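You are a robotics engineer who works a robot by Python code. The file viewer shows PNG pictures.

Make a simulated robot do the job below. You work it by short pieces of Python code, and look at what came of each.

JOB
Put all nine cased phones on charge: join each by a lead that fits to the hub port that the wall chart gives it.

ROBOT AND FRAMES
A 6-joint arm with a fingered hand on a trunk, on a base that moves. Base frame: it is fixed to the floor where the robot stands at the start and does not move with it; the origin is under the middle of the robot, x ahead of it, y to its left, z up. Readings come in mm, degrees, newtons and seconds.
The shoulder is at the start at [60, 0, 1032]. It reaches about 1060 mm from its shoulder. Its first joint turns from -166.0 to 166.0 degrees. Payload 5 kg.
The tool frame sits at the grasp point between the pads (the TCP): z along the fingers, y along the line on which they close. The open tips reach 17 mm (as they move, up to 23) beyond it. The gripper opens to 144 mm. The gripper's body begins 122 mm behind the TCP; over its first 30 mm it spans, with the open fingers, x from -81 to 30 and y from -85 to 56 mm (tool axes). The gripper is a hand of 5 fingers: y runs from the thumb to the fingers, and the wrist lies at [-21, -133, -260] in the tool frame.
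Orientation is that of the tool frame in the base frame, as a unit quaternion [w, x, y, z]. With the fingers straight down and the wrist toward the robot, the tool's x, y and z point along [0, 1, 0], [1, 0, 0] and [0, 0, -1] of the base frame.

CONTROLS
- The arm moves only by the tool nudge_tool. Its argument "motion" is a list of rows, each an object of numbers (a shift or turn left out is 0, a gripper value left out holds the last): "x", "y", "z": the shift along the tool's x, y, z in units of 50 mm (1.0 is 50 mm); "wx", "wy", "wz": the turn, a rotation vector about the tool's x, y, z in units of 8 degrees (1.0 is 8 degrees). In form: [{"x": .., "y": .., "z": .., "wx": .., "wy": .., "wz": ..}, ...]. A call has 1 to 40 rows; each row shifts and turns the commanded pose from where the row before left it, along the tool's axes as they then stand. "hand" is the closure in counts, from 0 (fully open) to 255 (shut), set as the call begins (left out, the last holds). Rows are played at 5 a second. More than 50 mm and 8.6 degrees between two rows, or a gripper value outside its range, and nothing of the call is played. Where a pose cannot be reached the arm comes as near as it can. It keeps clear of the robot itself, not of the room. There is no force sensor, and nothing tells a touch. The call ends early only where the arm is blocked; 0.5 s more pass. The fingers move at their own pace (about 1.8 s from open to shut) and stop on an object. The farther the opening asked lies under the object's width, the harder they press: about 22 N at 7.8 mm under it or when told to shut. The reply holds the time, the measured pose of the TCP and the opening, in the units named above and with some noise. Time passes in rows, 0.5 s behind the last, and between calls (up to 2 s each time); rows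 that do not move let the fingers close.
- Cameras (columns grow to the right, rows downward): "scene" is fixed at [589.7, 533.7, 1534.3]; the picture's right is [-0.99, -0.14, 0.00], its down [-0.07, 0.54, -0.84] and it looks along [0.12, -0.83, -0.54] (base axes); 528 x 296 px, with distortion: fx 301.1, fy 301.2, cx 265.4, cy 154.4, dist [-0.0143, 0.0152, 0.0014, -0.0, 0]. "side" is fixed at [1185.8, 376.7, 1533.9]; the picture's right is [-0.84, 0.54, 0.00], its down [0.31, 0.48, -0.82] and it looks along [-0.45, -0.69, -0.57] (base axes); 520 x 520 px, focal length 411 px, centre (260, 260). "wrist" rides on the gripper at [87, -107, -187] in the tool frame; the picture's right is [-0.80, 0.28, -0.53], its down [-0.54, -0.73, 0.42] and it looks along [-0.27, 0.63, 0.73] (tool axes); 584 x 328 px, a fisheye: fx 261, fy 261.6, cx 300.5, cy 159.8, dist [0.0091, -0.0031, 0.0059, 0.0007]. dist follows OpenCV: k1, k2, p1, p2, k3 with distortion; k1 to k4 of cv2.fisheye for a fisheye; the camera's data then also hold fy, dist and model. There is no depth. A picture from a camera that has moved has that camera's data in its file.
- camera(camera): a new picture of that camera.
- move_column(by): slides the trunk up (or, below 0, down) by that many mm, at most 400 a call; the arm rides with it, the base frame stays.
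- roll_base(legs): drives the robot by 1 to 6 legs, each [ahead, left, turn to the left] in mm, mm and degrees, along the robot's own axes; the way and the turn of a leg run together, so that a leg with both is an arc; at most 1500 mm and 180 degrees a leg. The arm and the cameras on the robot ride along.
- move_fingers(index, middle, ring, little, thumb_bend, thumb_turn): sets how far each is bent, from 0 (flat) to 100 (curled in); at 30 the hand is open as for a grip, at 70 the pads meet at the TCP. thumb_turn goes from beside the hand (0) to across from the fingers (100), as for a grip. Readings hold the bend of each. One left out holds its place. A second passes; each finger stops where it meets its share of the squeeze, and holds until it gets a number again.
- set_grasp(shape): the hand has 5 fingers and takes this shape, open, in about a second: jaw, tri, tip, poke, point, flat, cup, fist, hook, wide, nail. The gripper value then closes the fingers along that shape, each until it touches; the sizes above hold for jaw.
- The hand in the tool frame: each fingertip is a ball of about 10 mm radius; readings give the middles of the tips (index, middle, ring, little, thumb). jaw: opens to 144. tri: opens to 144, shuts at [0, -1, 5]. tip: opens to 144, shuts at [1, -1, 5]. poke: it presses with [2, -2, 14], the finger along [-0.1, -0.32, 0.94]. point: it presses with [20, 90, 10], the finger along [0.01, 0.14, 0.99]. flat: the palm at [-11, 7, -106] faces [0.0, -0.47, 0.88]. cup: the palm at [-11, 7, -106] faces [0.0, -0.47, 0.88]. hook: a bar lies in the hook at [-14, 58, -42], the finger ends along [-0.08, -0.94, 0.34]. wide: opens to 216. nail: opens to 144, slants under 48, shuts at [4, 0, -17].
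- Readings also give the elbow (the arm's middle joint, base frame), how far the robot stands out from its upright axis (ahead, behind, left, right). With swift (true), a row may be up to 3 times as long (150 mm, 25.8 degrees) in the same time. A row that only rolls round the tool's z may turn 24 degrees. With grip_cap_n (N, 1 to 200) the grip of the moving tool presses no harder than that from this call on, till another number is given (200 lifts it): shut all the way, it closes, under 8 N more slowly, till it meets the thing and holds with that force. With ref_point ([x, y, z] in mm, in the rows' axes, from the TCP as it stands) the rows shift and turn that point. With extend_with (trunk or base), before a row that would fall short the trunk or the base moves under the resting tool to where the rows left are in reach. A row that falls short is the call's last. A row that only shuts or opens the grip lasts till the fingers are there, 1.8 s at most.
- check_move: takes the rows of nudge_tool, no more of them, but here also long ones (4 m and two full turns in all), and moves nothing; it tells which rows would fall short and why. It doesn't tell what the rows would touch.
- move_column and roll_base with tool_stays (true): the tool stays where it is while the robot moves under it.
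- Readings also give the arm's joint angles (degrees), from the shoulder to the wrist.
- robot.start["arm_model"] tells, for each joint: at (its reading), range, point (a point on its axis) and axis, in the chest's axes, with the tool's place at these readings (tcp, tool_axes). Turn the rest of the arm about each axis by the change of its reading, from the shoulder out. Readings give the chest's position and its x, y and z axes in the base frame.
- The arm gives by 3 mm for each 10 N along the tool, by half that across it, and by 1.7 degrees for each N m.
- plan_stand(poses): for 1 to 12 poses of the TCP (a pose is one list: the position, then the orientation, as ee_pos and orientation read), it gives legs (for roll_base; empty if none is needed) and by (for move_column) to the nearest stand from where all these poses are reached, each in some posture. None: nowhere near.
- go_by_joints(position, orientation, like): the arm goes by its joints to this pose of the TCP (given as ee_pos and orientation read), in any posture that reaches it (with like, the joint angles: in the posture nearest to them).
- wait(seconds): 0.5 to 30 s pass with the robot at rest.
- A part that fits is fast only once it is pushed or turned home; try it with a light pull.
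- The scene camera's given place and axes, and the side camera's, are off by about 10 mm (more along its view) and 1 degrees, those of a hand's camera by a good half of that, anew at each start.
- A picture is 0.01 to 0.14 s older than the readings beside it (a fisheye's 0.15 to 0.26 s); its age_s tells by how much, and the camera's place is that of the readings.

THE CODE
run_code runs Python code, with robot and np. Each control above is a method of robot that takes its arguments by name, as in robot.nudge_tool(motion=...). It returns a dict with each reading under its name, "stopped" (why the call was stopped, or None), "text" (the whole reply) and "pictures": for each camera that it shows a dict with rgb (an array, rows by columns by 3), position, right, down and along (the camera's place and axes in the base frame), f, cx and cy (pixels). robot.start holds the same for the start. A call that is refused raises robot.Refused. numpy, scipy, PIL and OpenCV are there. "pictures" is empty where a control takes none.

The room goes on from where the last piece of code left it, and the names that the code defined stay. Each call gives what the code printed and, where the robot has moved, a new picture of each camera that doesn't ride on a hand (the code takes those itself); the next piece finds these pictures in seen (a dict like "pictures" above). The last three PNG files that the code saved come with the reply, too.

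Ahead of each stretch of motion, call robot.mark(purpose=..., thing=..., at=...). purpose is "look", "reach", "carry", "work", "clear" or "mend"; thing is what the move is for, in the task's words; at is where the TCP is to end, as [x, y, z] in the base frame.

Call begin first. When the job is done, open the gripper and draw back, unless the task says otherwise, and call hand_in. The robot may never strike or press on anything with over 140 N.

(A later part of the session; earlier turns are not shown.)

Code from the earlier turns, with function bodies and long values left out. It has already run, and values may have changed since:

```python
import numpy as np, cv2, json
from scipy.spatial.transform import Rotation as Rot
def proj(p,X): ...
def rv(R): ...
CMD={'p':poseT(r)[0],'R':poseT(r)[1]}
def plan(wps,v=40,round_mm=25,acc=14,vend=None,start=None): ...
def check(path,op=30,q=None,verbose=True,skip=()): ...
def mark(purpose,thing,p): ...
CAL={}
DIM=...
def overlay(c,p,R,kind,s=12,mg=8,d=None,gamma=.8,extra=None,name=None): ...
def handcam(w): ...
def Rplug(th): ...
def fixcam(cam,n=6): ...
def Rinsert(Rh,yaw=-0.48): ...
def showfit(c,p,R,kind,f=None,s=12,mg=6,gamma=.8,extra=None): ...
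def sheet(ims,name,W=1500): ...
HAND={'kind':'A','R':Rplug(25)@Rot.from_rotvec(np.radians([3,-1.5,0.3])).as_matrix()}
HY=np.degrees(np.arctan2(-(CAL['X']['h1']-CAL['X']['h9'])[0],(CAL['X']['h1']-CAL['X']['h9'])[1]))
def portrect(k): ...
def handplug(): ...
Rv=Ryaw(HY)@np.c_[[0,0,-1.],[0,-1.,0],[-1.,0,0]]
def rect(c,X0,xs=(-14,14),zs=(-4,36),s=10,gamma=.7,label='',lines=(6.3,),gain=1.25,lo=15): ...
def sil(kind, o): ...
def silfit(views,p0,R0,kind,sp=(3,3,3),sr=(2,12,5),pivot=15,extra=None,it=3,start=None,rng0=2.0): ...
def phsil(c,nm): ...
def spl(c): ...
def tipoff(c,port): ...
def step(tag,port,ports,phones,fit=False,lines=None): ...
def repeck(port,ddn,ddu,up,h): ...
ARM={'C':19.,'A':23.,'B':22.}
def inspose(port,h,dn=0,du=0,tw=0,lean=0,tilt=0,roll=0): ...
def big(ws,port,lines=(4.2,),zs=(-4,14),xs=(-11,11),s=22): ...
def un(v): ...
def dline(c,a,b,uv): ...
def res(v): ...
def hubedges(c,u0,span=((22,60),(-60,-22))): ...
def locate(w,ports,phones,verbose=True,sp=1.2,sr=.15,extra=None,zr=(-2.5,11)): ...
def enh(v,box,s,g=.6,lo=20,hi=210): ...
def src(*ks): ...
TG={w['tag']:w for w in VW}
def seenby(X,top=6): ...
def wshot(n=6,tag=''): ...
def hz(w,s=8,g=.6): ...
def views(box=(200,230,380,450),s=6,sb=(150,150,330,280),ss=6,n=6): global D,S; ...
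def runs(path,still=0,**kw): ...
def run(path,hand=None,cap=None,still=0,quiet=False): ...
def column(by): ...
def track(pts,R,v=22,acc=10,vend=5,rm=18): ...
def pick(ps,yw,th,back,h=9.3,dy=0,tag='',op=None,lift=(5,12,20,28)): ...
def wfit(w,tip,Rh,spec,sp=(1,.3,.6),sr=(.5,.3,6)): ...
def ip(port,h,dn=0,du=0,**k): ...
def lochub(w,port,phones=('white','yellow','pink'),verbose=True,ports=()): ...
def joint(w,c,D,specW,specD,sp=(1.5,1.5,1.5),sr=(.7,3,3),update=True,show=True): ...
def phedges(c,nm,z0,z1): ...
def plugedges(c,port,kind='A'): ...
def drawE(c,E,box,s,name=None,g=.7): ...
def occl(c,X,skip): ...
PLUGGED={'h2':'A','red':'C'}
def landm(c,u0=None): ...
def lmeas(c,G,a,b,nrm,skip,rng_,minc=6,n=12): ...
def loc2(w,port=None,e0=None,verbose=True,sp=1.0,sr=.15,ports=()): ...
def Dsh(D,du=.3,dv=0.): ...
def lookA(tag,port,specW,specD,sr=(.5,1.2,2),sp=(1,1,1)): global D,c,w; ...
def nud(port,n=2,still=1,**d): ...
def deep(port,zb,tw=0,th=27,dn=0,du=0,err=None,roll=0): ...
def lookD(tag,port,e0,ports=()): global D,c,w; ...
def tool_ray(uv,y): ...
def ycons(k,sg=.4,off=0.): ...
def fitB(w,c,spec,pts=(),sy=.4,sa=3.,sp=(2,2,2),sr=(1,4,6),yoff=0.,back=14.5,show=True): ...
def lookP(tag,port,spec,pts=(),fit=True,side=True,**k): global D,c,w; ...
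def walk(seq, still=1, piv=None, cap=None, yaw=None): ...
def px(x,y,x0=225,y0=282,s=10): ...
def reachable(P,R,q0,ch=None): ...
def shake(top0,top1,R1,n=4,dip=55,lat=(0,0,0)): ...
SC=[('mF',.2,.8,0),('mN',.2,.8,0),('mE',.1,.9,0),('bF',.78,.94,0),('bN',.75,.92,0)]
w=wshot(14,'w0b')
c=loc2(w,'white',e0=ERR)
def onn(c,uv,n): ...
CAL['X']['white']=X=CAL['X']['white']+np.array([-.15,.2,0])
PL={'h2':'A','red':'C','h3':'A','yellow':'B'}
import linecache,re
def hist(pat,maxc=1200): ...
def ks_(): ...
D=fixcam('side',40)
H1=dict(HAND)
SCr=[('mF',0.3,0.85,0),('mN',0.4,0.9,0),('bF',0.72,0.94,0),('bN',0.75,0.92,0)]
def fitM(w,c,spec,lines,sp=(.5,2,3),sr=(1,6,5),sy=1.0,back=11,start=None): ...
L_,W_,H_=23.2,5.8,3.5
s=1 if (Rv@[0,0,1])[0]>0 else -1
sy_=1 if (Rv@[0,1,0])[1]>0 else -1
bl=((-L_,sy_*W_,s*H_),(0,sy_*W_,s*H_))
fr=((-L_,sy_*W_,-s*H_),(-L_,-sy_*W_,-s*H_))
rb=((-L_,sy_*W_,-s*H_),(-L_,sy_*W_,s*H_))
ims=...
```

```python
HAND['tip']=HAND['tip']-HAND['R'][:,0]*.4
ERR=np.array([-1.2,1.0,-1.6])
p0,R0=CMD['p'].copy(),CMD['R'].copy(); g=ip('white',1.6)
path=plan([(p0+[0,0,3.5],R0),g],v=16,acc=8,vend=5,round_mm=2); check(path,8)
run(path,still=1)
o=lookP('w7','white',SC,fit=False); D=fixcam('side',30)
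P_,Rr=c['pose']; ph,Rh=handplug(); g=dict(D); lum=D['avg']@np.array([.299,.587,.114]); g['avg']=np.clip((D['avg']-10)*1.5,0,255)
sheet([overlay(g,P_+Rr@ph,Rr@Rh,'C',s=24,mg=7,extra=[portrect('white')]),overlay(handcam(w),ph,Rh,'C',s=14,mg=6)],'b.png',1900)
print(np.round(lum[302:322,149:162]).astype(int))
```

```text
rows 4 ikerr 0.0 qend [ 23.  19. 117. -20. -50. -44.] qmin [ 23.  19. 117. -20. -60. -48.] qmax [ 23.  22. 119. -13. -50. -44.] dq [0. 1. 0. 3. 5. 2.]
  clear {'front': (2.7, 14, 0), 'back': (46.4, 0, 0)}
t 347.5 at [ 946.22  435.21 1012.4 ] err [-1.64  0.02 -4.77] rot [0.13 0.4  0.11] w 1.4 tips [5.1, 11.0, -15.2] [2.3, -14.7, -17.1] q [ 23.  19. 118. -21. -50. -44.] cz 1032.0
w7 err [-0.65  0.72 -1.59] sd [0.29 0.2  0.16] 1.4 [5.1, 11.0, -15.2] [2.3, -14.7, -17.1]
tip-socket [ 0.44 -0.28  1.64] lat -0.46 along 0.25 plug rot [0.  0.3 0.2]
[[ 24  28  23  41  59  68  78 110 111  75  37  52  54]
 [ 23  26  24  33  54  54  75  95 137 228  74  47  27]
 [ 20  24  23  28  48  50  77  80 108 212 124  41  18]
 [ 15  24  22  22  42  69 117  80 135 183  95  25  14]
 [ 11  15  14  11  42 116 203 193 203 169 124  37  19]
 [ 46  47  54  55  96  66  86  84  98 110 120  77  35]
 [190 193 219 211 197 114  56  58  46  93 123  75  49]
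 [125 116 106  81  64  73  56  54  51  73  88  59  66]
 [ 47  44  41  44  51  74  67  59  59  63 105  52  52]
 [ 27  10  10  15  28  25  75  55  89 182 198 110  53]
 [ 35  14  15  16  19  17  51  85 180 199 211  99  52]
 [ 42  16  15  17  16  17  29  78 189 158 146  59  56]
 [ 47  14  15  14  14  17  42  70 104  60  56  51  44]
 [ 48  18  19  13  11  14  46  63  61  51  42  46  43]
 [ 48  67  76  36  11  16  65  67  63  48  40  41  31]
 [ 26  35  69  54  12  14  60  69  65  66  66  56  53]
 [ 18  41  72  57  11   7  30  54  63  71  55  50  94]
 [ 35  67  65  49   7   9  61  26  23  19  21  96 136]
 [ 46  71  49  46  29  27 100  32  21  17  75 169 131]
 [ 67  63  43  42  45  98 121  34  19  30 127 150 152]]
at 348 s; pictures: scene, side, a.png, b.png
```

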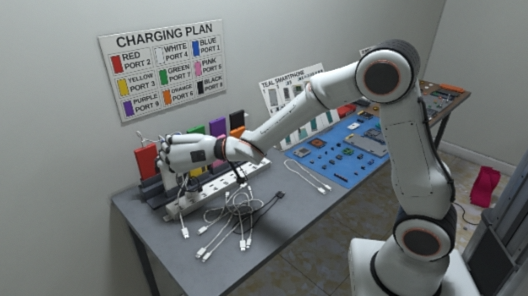

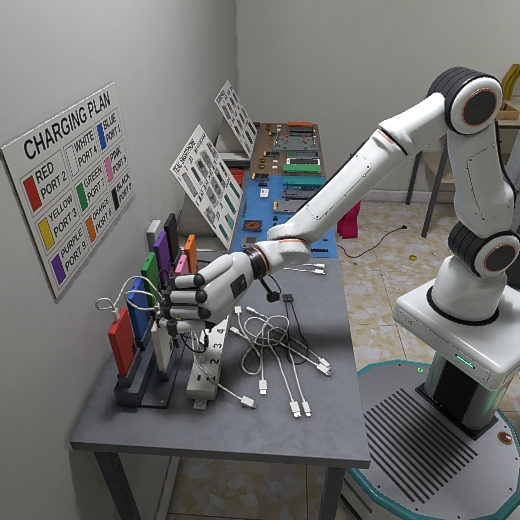

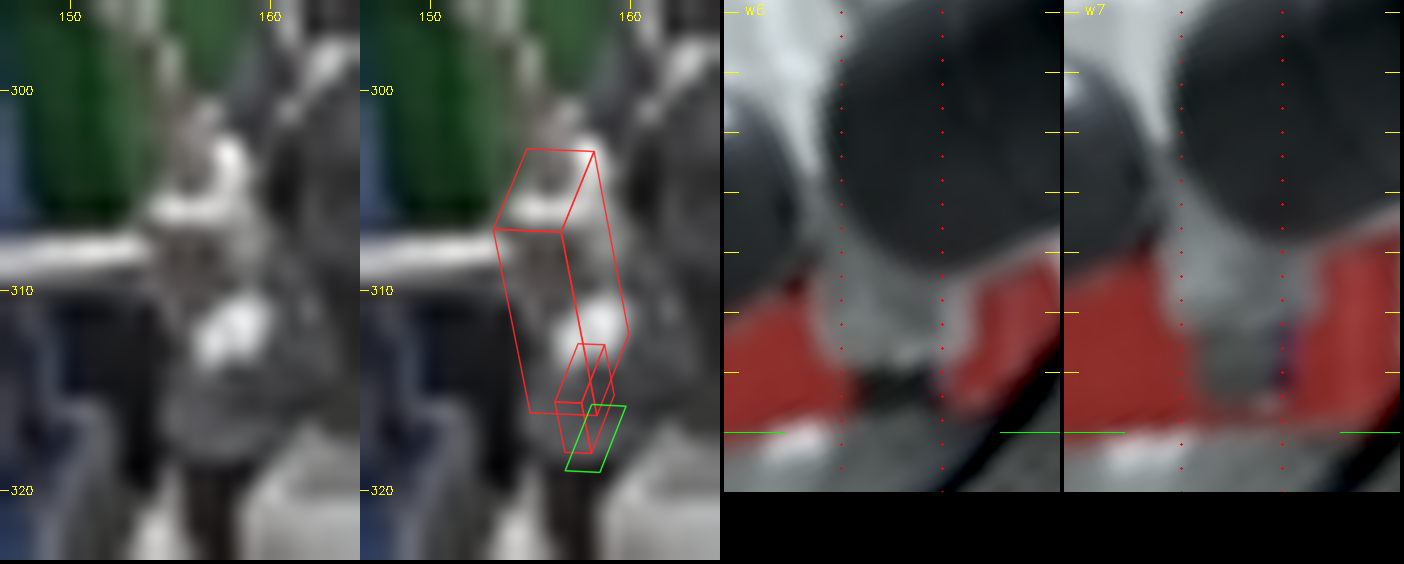

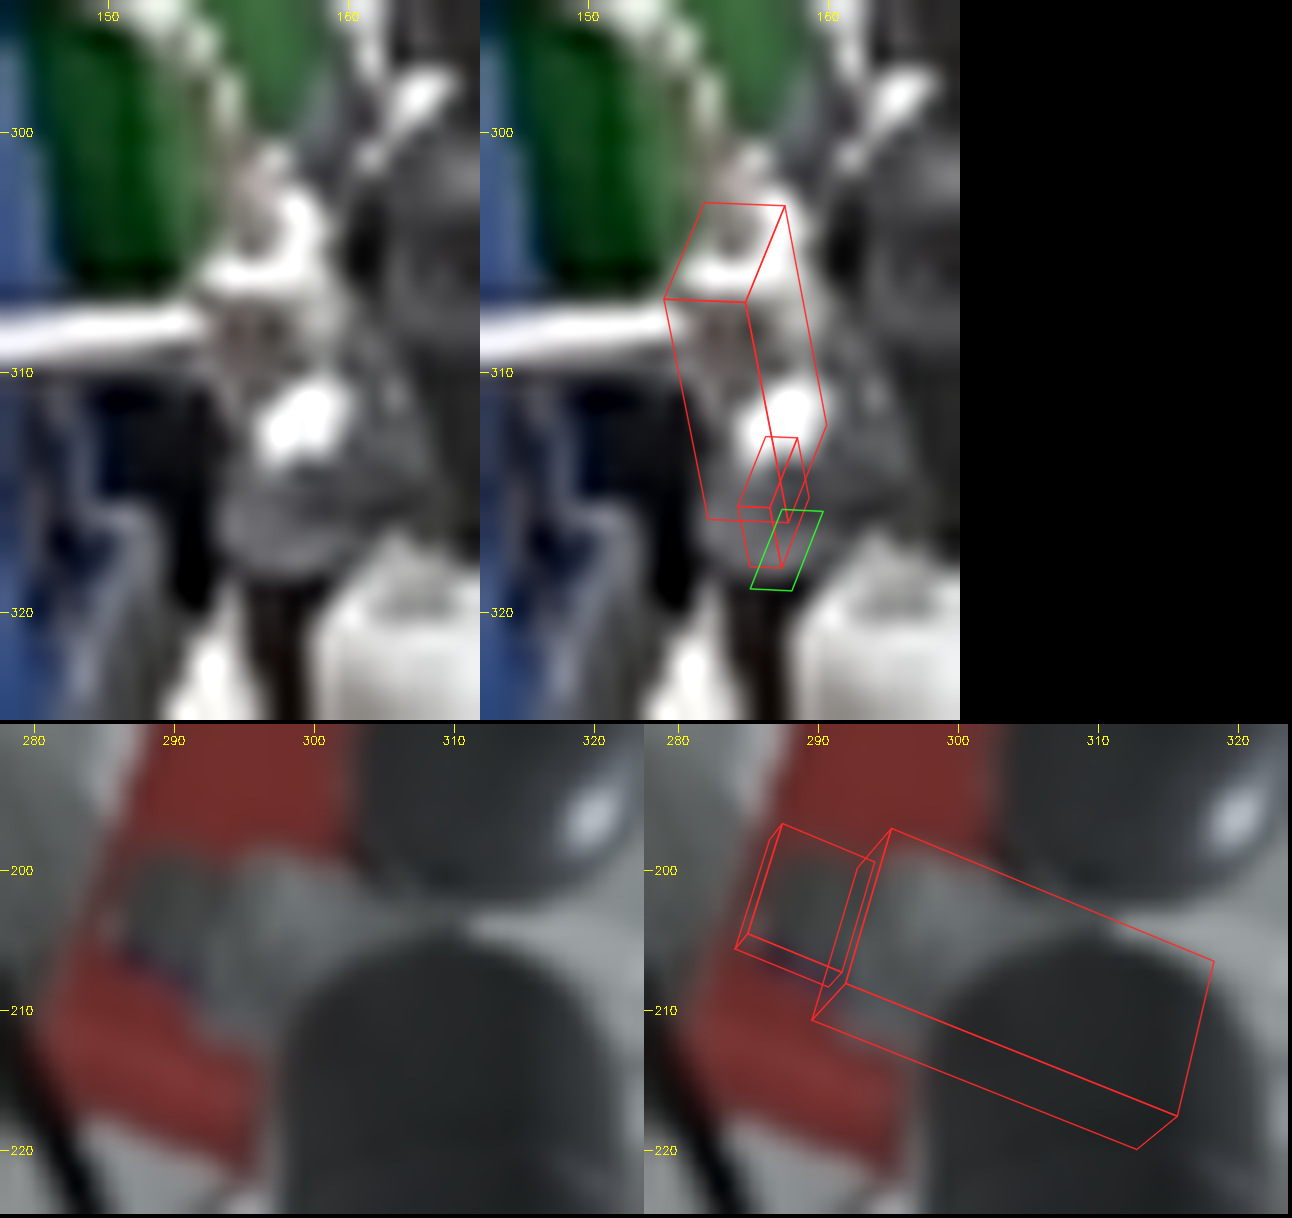

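```python
H2=dict(HAND)
ims=fitM(w,c,[('mF',0.15,0.85,0),('mN',0.15,0.85,0),('mE',.15,.85,0),('bF',0.75,0.94,0),('bN',0.78,0.92,0)],[(D,*bl,(153.5,310),.3),(D,*bl,(154.3,311),.3),(D,*bl,(154.8,312),.3),(D,*fr,(158.7,303.6),.3),(D,*fr,(158.0,306),.3),(D,*rb,(156,306.6),.4)],sp=(1.5,2,3)); tipoff(c,'white')
sheet(ims,'a.png',1700)
```

```text
fit [ 1.03  0.72  0.42 -0.03  1.48 -0.6   0.18] sd [0.17 0.26 0.31 0.98 2.13 1.47] [{'mF': (5, -0.1), 'mN': (5, -0.36), 'mE': (4, 0.03), 'bF': (4, 0.18), 'bN': (2, 0.19)}] extra [-0.2  1.9 -0.2 -1.3 -0.3  0.6  1.4] tip [21.18 -2.85 -0.49] rot [-1.  -6.5  2.5]
tip-socket [ 0.47 -0.82  0.62] lat -0.94 along 0.03 plug rot [ 0.6 -1.2  0.3]
at 348 s; pictures: a.png
```

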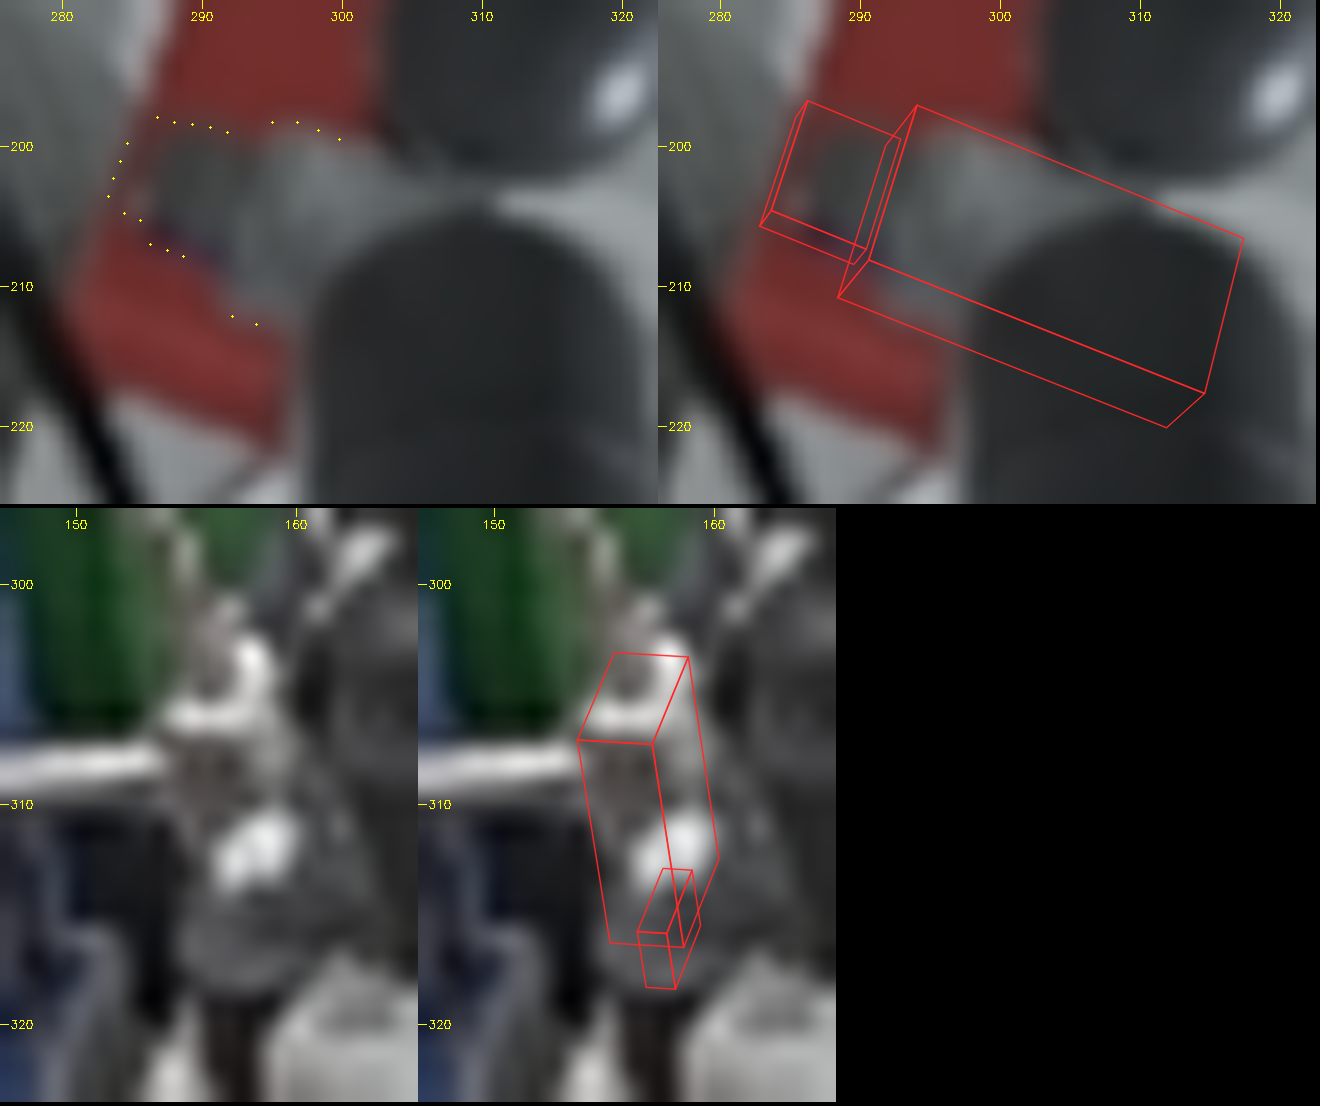

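```python
HAND.update(H2); HAND['tip']=HAND['tip']-HAND['R'][:,0]*1.0
te=((6.5,4,s*1.3),(6.5,-4,s*1.3))
ims=fitM(w,c,[('mF',0.1,0.8,0),('mN',0.1,0.8,0),('bF',0.72,0.92,0),('bN',0.8,0.92,0)],[(D,*bl,(153.5,310),.4),(D,*bl,(154.3,311),.3),(D,*bl,(154.8,312),.3),(D,*fr,(158.7,303.6),.3),(D,*fr,(158.0,306),.3),(D,*rb,(156,306.6),.4),(c,*te,(285.6,202.5),.3)],sp=(1.5,2,3)); tipoff(c,'white')
sheet(ims,'a.png',1700)
```

```text
fit [ 0.51  0.4   0.84 -0.14  2.31  1.26  0.35] sd [0.27 0.24 0.31 0.98 2.07 1.4 ] [{'mF': (5, 0.03), 'mN': (5, 0.01), 'bF': (5, 0.16), 'bN': (3, 0.19)}] extra [ 0.2  1.8  0.3 -0.8 -0.1  0.7  0.8 -0.2] tip [19.71 -3.02 -0.98] rot [-1.2 -5.7  4.3]
tip-socket [ 0.31 -1.07  2.15] lat -1.09 along -0.24 plug rot [-1.2 -2.   0.4]
at 348 s; pictures: a.png
```

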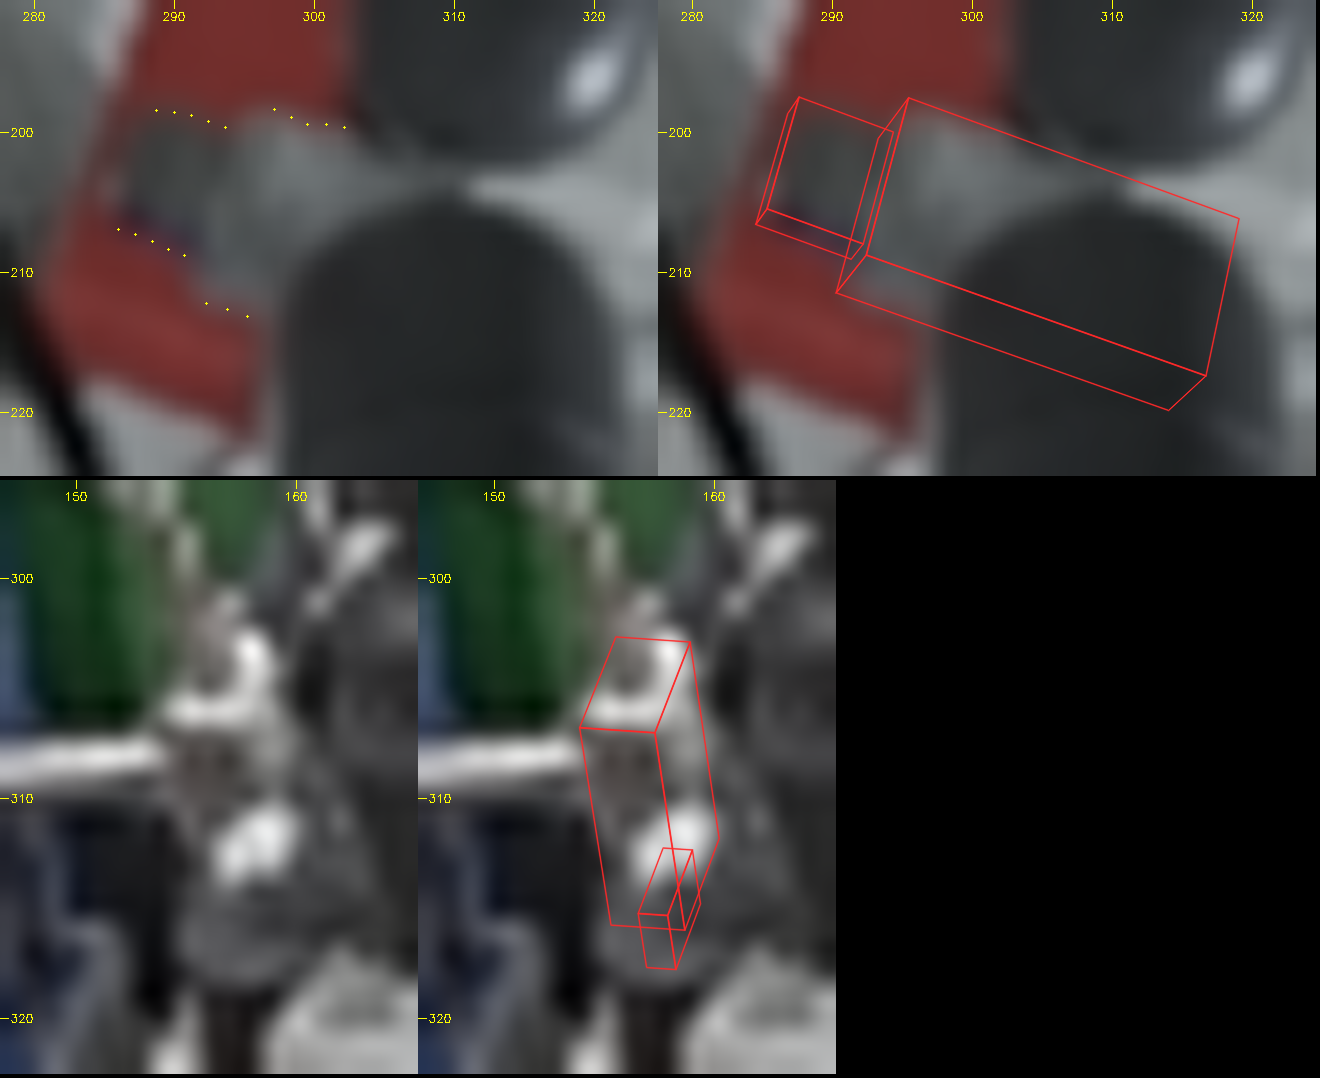

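```python
P_,Rr=c['pose']; HAND['R']=H2['R']; HAND['tip']=Rr.T@(X+[-.3,-1.3,2.1]-P_); print(HAND['tip']); ARM['C']=16.5
ERR=np.array([-.8,.55,-1.5])
mark('work','lead 7 phone plug into the white phone',ip('white',-6.5)[0])
run([ip('white',1.6),ip('white',.2),ip('white',-1.2),ip('white',-2.2)],still=1)
o=lookP('w8','white',SC,fit=False)
sheet([hz(TG['w7'],12,.7),hz(TG['w8'],12,.7)],'b.png',1750)
```

```text
[19.87 -3.27 -1.56]
t 349.0 at [ 947.82  437.56 1011.1 ] err [-0.39  0.91 -1.72] rot [0.13 0.4  0.11] w 1.1 tips [5.1, 11.0, -15.2] [2.3, -14.7, -17.1] q [ 23.  19. 118. -20. -51. -44.] cz 1032.0
w8 err [-0.99  0.85 -1.04] sd [0.29 0.19 0.16] 1.1 [5.1, 11.0, -15.2] [2.3, -14.7, -17.1]
tip-socket [-0.3   0.32 -1.71] lat 0.42 along -0.12 plug rot [0.1 0.4 0.2]
at 349 s; pictures: scene, side, a.png, b.png
```

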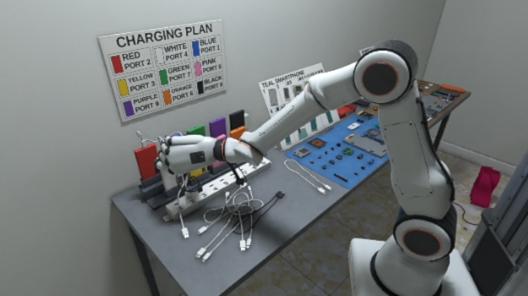

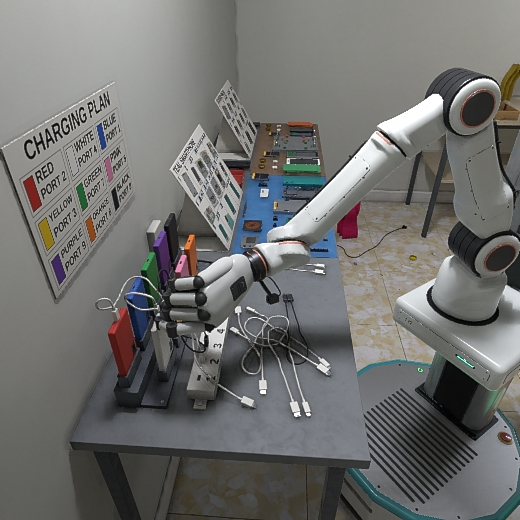

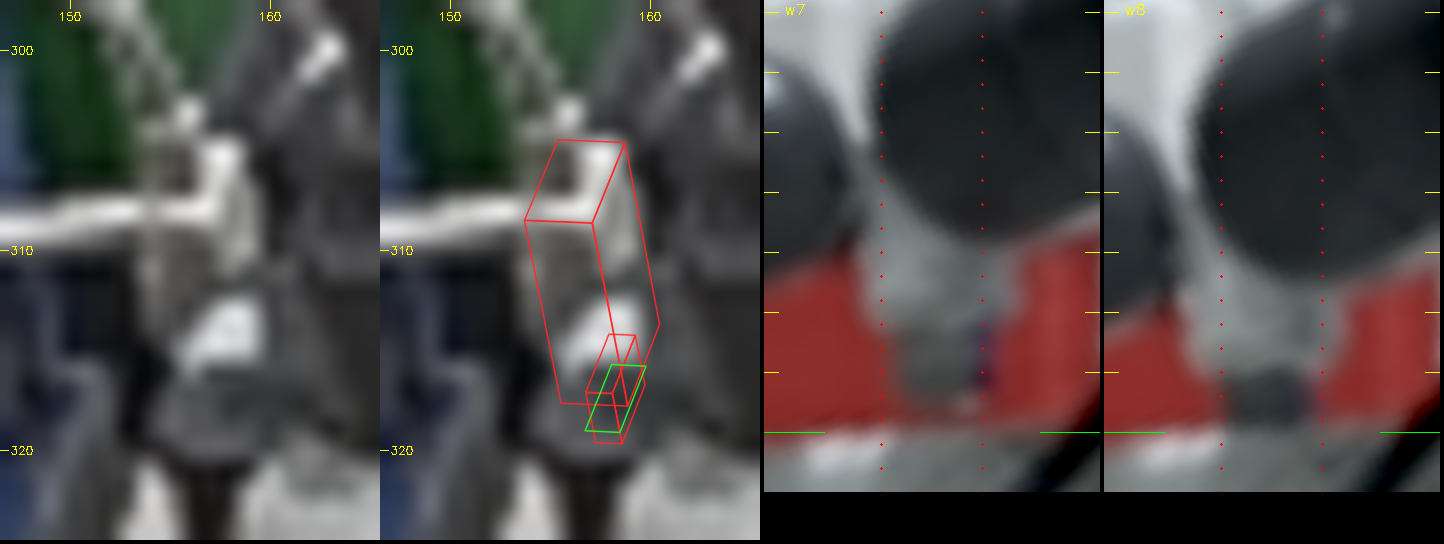

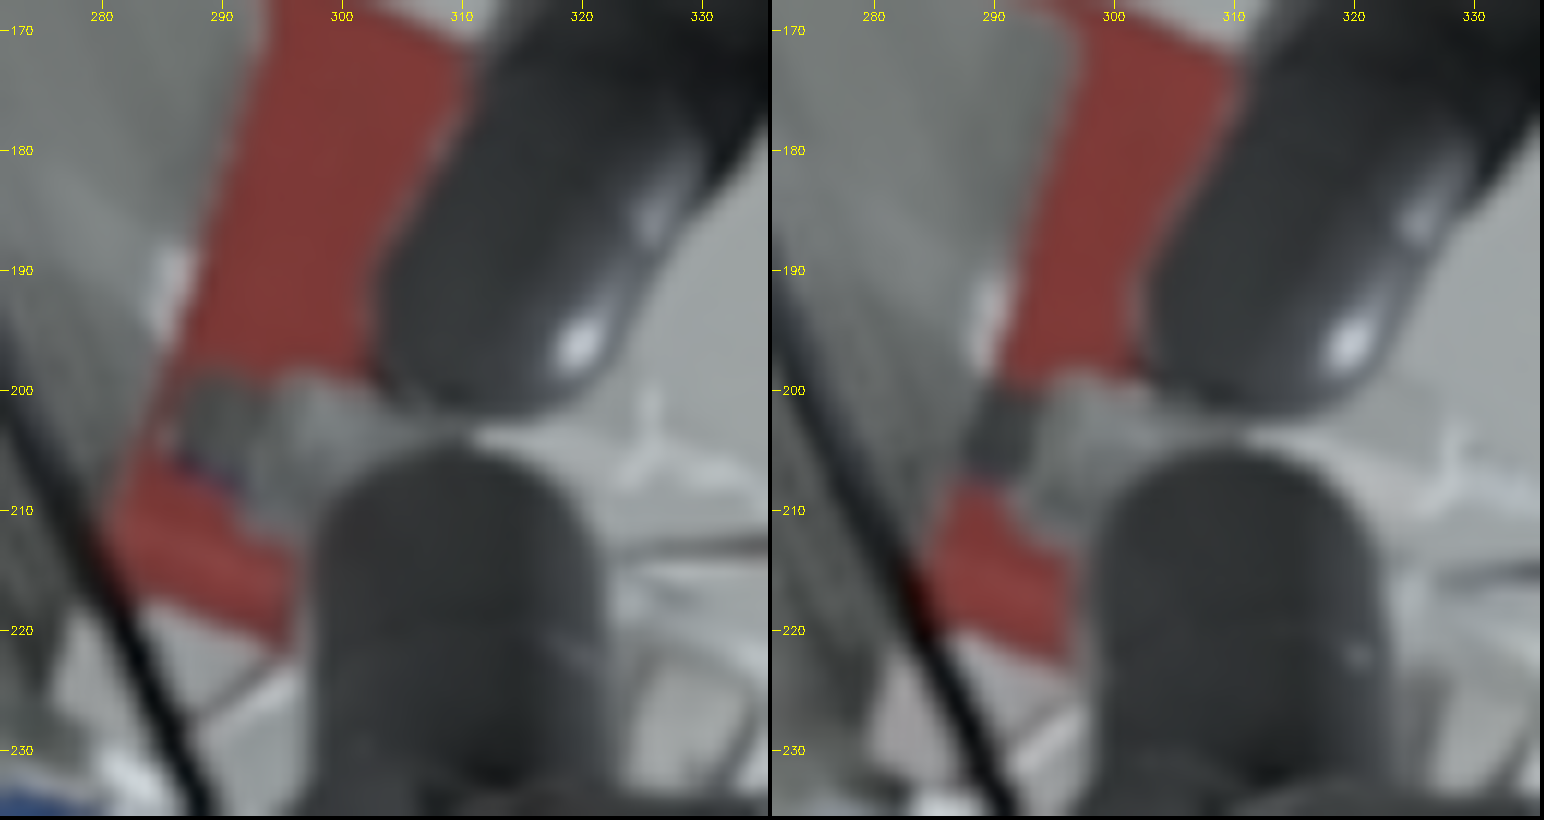

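```python
walk([(-.8,0),(-1.5,3),(-2.1,5),(-2.6,0),(-3.0,-5),(-3.3,0)],still=1)
ERR=np.array([-.9,.8,0]); o=lookP('w9','white',SC,fit=False)
sheet([hz(TG['w8'],12,.7),hz(TG['w9'],12,.7)],'b.png',1750)
```

```text
w9 err [-1.1   0.32  0.1 ] sd [0.29 0.18 0.17] 1.1 [5.1, 11.0, -15.2] [1.2, -14.3, -17.1]
tip-socket [-0.41 -0.06 -3.89] lat 0.13 along -0.39 plug rot [ 0.3  0.2 -0.7]
at 351 s; pictures: scene, side, a.png, b.png
```

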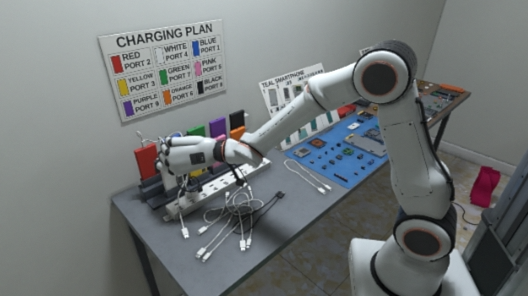

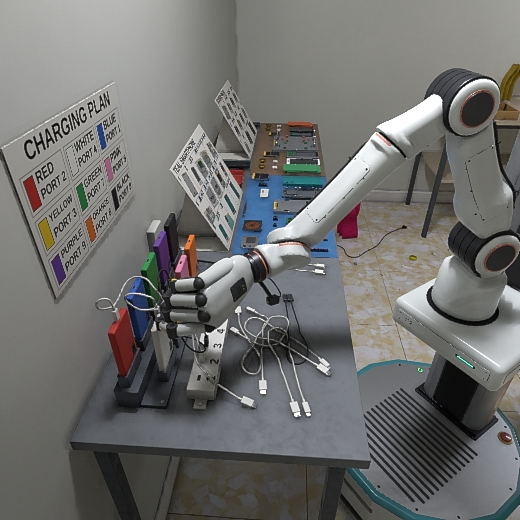

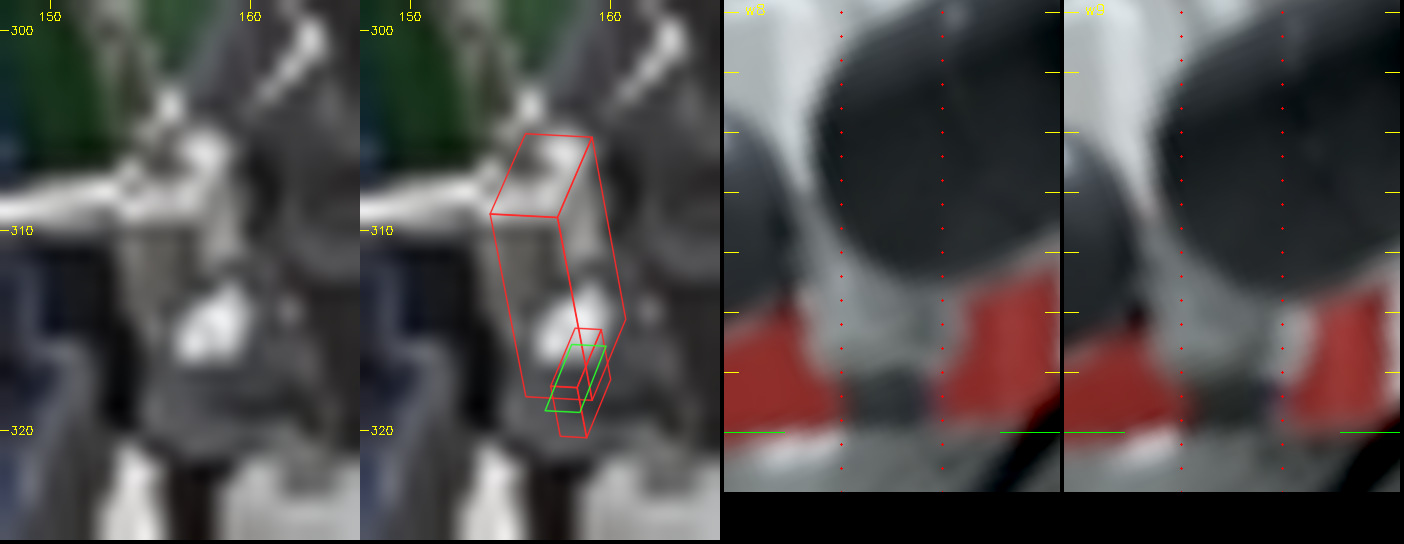

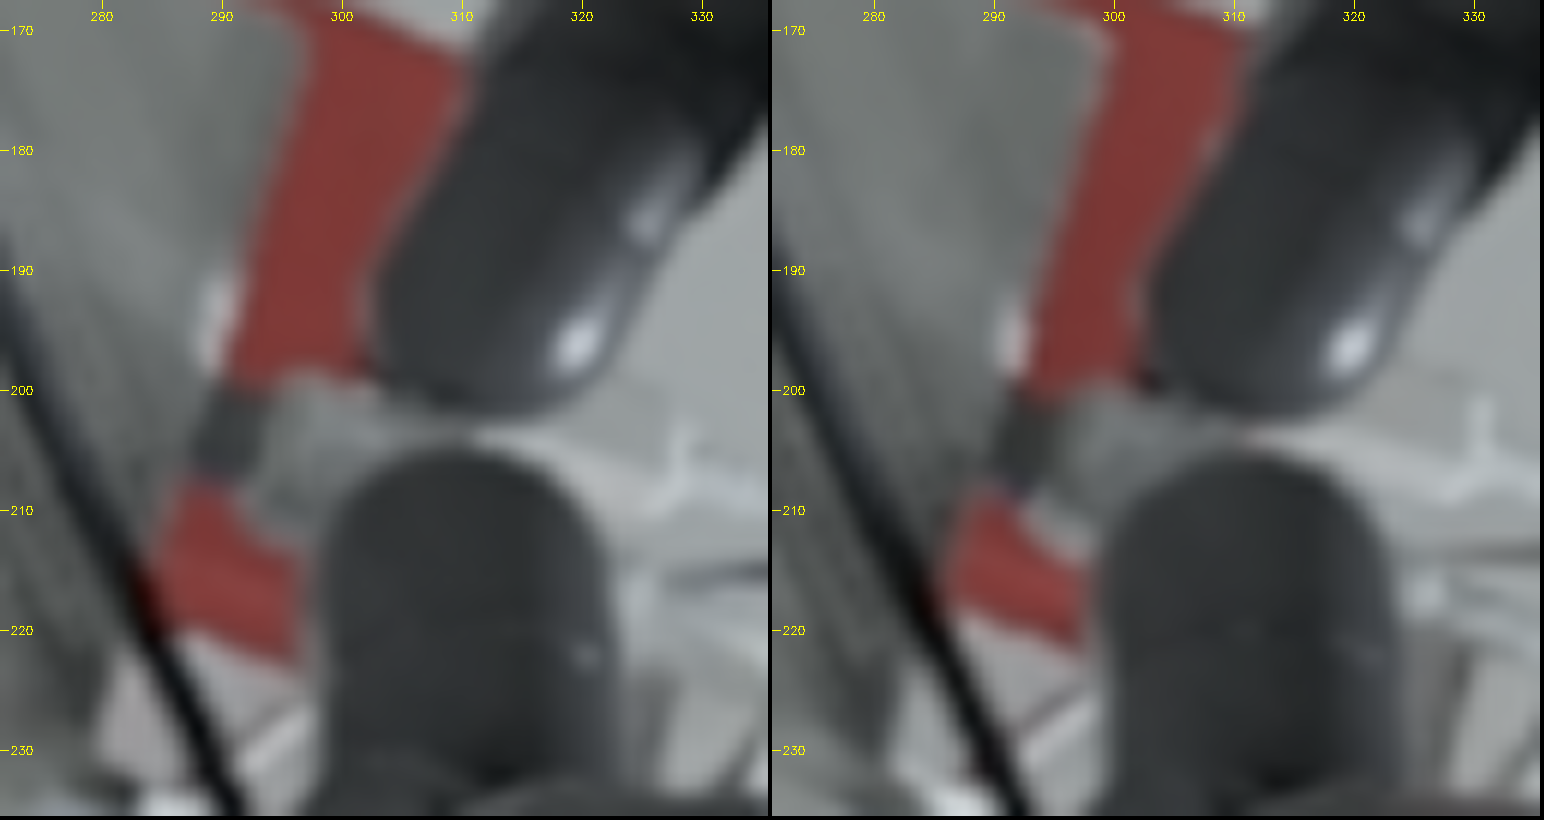

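```python
D=fixcam('side',30); w=wshot(24,'w9b'); c=loc2(w,'white',e0=ERR)
lum=D['avg']@np.array([.299,.587,.114]); print(np.round(lum[302:320,150:163]).astype(int))
g=dict(D); g['avg']=np.clip((D['avg']-10)*1.3,0,255)
ims=[]
for tl in(0,-5,-10):
    R=Rot.from_rotvec(np.radians([tl,0,0])).as_matrix()@Rv; p=X+[0,-.5,-1.7]-R[:,0]*6.5
    a=overlay(g,p,R,'C',s=20,mg=5); b=overlay(c,p,R,'C',s=12,mg=7)
    if not ims: ims+=[a[:,:a.shape[1]//2],b[:,:b.shape[1]//2]]
    ims+=[a[:,a.shape[1]//2:],b[:,b.shape[1]//2:]]
sheet(ims,'a.png',1900)
```

```text
loc-cmd [-1.11  0.32  0.1 ] [ 0.3   0.23 -0.7 ] read-cmd [-1.27  0.01 -0.66] sd [0.29 0.18 0.17] {'redL0': -0.5, 'redL1': -0.5, 'blueR1': 0.6, 'whiteL0': -0.2, 'whiteL1': -0.3, 'whiteR0': -0.5, 'whiteR1': -0.7, 'whiteT': -0.2, 'yellowL0': -0.1, 'yellowL1': 0.4, 'yellowR0': 0.2, 'yellowT': 0.6, 'h3bN': -0.2, 'hub260': -0.4, 'hub340': -0.1, 'hub420': 0.5} {}
[[ 26  23  36  75  49  76  48  65  68  46  51  60 157]
 [ 26  25  29  56  39  74 127  78  56  44  56 116  65]
 [ 26  24  26  49  44  70 192  77  45  43  68  57  44]
 [ 25  24  22  43  69 125  97 109 110  54  46  43  44]
 [ 19  18  13  26  59  78  81 177 204 109  35  30  42]
 [ 31  37  47  69 158  79  69 125 180  79  20  19  38]
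 [142 161 196 214 134 158 145 186 135  88  41  15  38]
 [187 157 130 120 194 171 155 159 117 108  46  21  51]
 [ 85  86  79  62  88  76  71  66 110 122  34  35  52]
 [ 15  16  16  36  96  75  69  54 117 123  63  44  50]
 [ 16  15  13  18  78  76  63  49  82  63  53  58  33]
 [ 17  15  15  15  66  73  66  49  65 135  56  50  42]
 [ 14  15  13  12  54  77  54 104 198 203 108  56  88]
 [ 17  19  13   8  22  86  83 179 197 210  91  46  56]
 [ 68  76  35  11  12  54  77 190 159 146  59  59  60]
 [ 36  69  54  12   9  42  63  68  58  54  46  49  54]
 [ 40  70  56  10  11  56  64  59  48  42  47  42  32]
 [ 66  65  48   6  12  75  67  64  48  38  30  31  29]]
at 351 s; pictures: a.png
```

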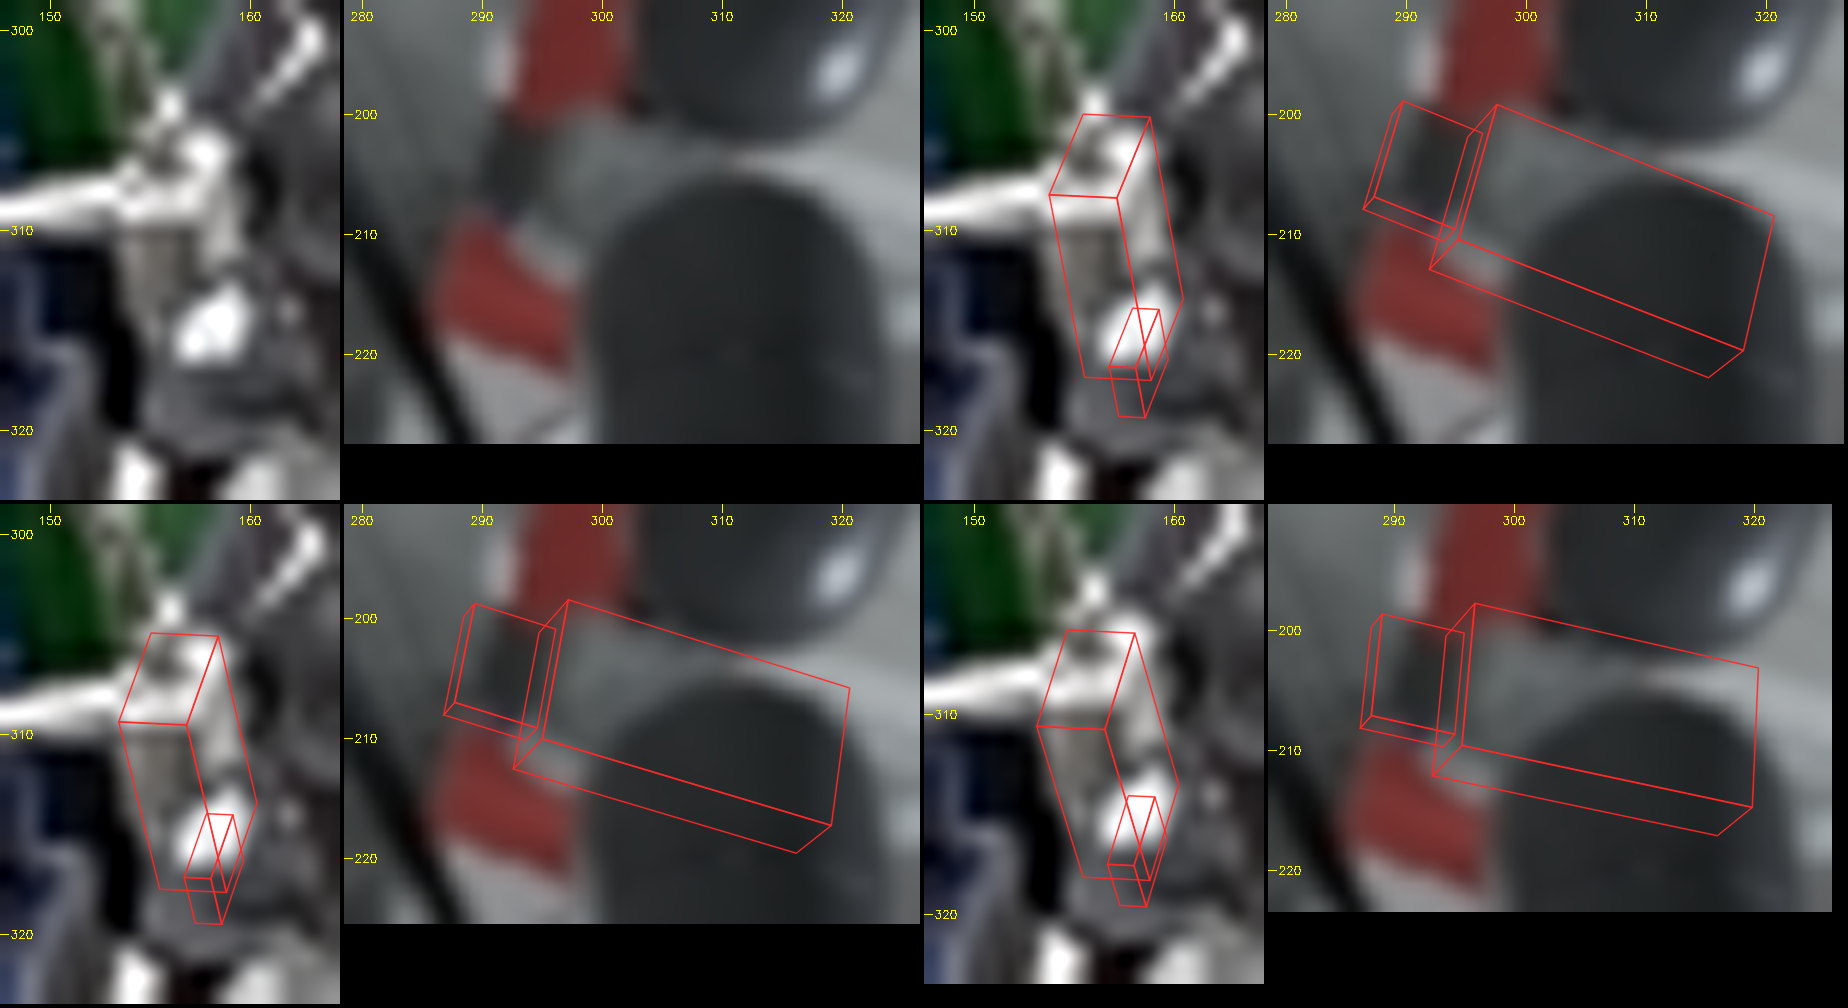

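```python
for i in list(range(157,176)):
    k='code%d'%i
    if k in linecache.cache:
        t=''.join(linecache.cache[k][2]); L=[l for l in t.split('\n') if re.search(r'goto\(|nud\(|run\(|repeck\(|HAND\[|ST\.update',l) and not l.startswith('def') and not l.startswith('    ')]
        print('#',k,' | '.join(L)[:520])
ims=[]
PLUGGED.clear(); PLUGGED.update({'h2':'A'})
for t in ['n1','n2','n4','n5','n6','n7','n8','n9','n10','n11','n12','n13','pull']:
    ww=TG[t]; cc=loc2(ww,'red',verbose=False); ft=ww['r']['fingertips']
    print(t,ww['r']['t'],'err',cc['err'].round(1),'tcp-X',(cc['pose'][0]-CAL['X']['red']).round(1),np.degrees(rv(cc['pose'][1]@Rinsert(Rplug(0),HY).T)).round(1),ft[0],ft[4])
    ims.append(rect(cc,CAL['X']['red'],zs=(-4,24),s=11,gain=1.4,label=t,lines=(4.2,)))
PLUGGED.clear(); PLUGGED.update(PL)
sheet(ims,'a.png',1600)
```

```text
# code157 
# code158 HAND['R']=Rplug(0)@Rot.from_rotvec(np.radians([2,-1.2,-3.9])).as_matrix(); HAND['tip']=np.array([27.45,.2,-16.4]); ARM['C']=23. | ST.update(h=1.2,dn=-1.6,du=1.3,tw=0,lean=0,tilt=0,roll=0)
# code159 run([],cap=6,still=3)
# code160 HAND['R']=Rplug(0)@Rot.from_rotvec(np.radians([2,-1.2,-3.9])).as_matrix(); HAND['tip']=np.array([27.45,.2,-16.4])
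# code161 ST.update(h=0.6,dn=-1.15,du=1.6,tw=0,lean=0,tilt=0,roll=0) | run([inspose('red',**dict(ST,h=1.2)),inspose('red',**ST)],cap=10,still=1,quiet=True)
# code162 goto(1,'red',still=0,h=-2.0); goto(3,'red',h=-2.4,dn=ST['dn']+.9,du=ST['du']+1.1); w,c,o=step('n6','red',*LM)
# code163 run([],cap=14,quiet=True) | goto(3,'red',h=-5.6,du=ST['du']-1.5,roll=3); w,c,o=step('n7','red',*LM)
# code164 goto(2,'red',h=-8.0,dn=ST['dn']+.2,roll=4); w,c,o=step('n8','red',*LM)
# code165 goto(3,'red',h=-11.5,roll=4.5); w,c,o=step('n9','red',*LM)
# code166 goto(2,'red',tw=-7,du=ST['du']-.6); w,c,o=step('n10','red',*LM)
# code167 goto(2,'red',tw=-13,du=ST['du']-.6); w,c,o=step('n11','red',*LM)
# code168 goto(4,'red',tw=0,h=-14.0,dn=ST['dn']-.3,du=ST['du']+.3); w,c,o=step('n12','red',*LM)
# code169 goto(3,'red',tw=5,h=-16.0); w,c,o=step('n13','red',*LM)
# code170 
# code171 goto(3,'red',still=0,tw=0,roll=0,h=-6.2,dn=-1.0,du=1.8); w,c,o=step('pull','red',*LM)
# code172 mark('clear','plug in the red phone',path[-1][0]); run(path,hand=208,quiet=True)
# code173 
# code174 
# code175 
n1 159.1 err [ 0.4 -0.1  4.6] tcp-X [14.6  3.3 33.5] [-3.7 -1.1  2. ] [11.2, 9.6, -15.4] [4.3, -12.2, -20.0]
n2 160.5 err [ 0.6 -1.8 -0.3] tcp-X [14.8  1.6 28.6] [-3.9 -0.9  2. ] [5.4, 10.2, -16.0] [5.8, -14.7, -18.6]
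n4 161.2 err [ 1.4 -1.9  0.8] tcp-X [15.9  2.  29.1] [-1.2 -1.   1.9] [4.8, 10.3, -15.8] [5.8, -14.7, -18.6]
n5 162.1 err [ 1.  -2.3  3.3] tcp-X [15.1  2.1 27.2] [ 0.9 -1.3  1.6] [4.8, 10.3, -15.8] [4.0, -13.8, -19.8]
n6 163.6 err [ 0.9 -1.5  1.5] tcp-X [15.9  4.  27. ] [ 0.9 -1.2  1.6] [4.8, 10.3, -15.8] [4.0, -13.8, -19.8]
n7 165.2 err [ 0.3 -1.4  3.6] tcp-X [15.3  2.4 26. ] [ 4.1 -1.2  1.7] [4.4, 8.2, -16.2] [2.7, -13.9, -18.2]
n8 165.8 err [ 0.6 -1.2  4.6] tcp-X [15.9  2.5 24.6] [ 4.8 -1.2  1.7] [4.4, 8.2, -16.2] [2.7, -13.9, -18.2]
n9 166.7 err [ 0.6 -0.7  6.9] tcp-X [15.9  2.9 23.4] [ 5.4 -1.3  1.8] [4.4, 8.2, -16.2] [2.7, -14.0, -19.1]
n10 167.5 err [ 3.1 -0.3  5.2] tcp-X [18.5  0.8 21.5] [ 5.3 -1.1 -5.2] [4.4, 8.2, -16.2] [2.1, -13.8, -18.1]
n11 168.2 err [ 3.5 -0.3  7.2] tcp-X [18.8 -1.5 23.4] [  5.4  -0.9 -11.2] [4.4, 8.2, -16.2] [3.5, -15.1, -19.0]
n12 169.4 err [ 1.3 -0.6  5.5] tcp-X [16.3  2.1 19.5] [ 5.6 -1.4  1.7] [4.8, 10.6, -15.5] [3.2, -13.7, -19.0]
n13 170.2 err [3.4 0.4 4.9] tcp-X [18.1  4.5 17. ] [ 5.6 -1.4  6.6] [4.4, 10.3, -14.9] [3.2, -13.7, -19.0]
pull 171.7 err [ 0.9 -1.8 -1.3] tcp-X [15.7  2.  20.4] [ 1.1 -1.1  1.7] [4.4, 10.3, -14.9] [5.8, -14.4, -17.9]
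at 351 s; pictures: a.png
```

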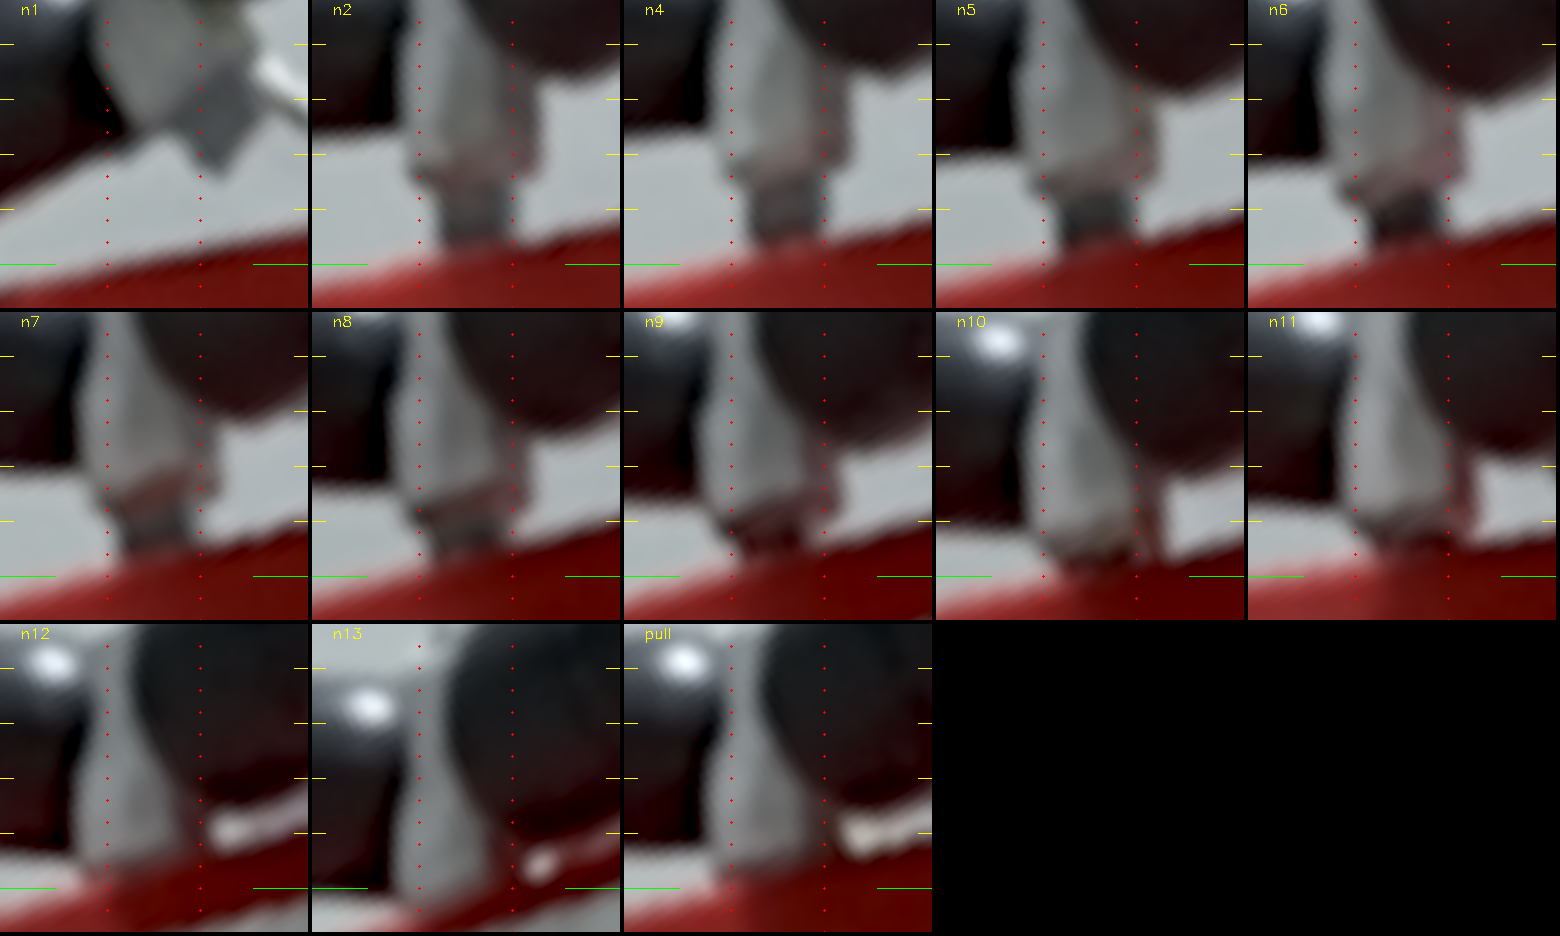

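```python
piv=X+np.array([0,0,-1.5])-c['err']
print(piv)
walk([(0,0,2),(-.5,0,4),(-1.1,0,4.5),(-1.7,0,4.5)],piv=piv,cap=20,still=1)
ERR=np.array([-1.,.8,1.]); o=lookP('w10','white',SC,fit=False)
sheet([hz(TG['w9'],12,.7),hz(TG['w10'],12,.7)],'b.png',1750)
```

```text
[942.82 434.78 992.65]
w10 err [-1.69  0.76  1.47] sd [0.28 0.17 0.16] 0.0 [3.5, 10.6, -14.4] [0.9, -13.5, -17.6]
tip-socket [-1.06  0.44 -4.19] lat 0.87 along -0.74 plug rot [4.7 0.4 0.1]
at 352 s; pictures: scene, side, a.png, b.png
```

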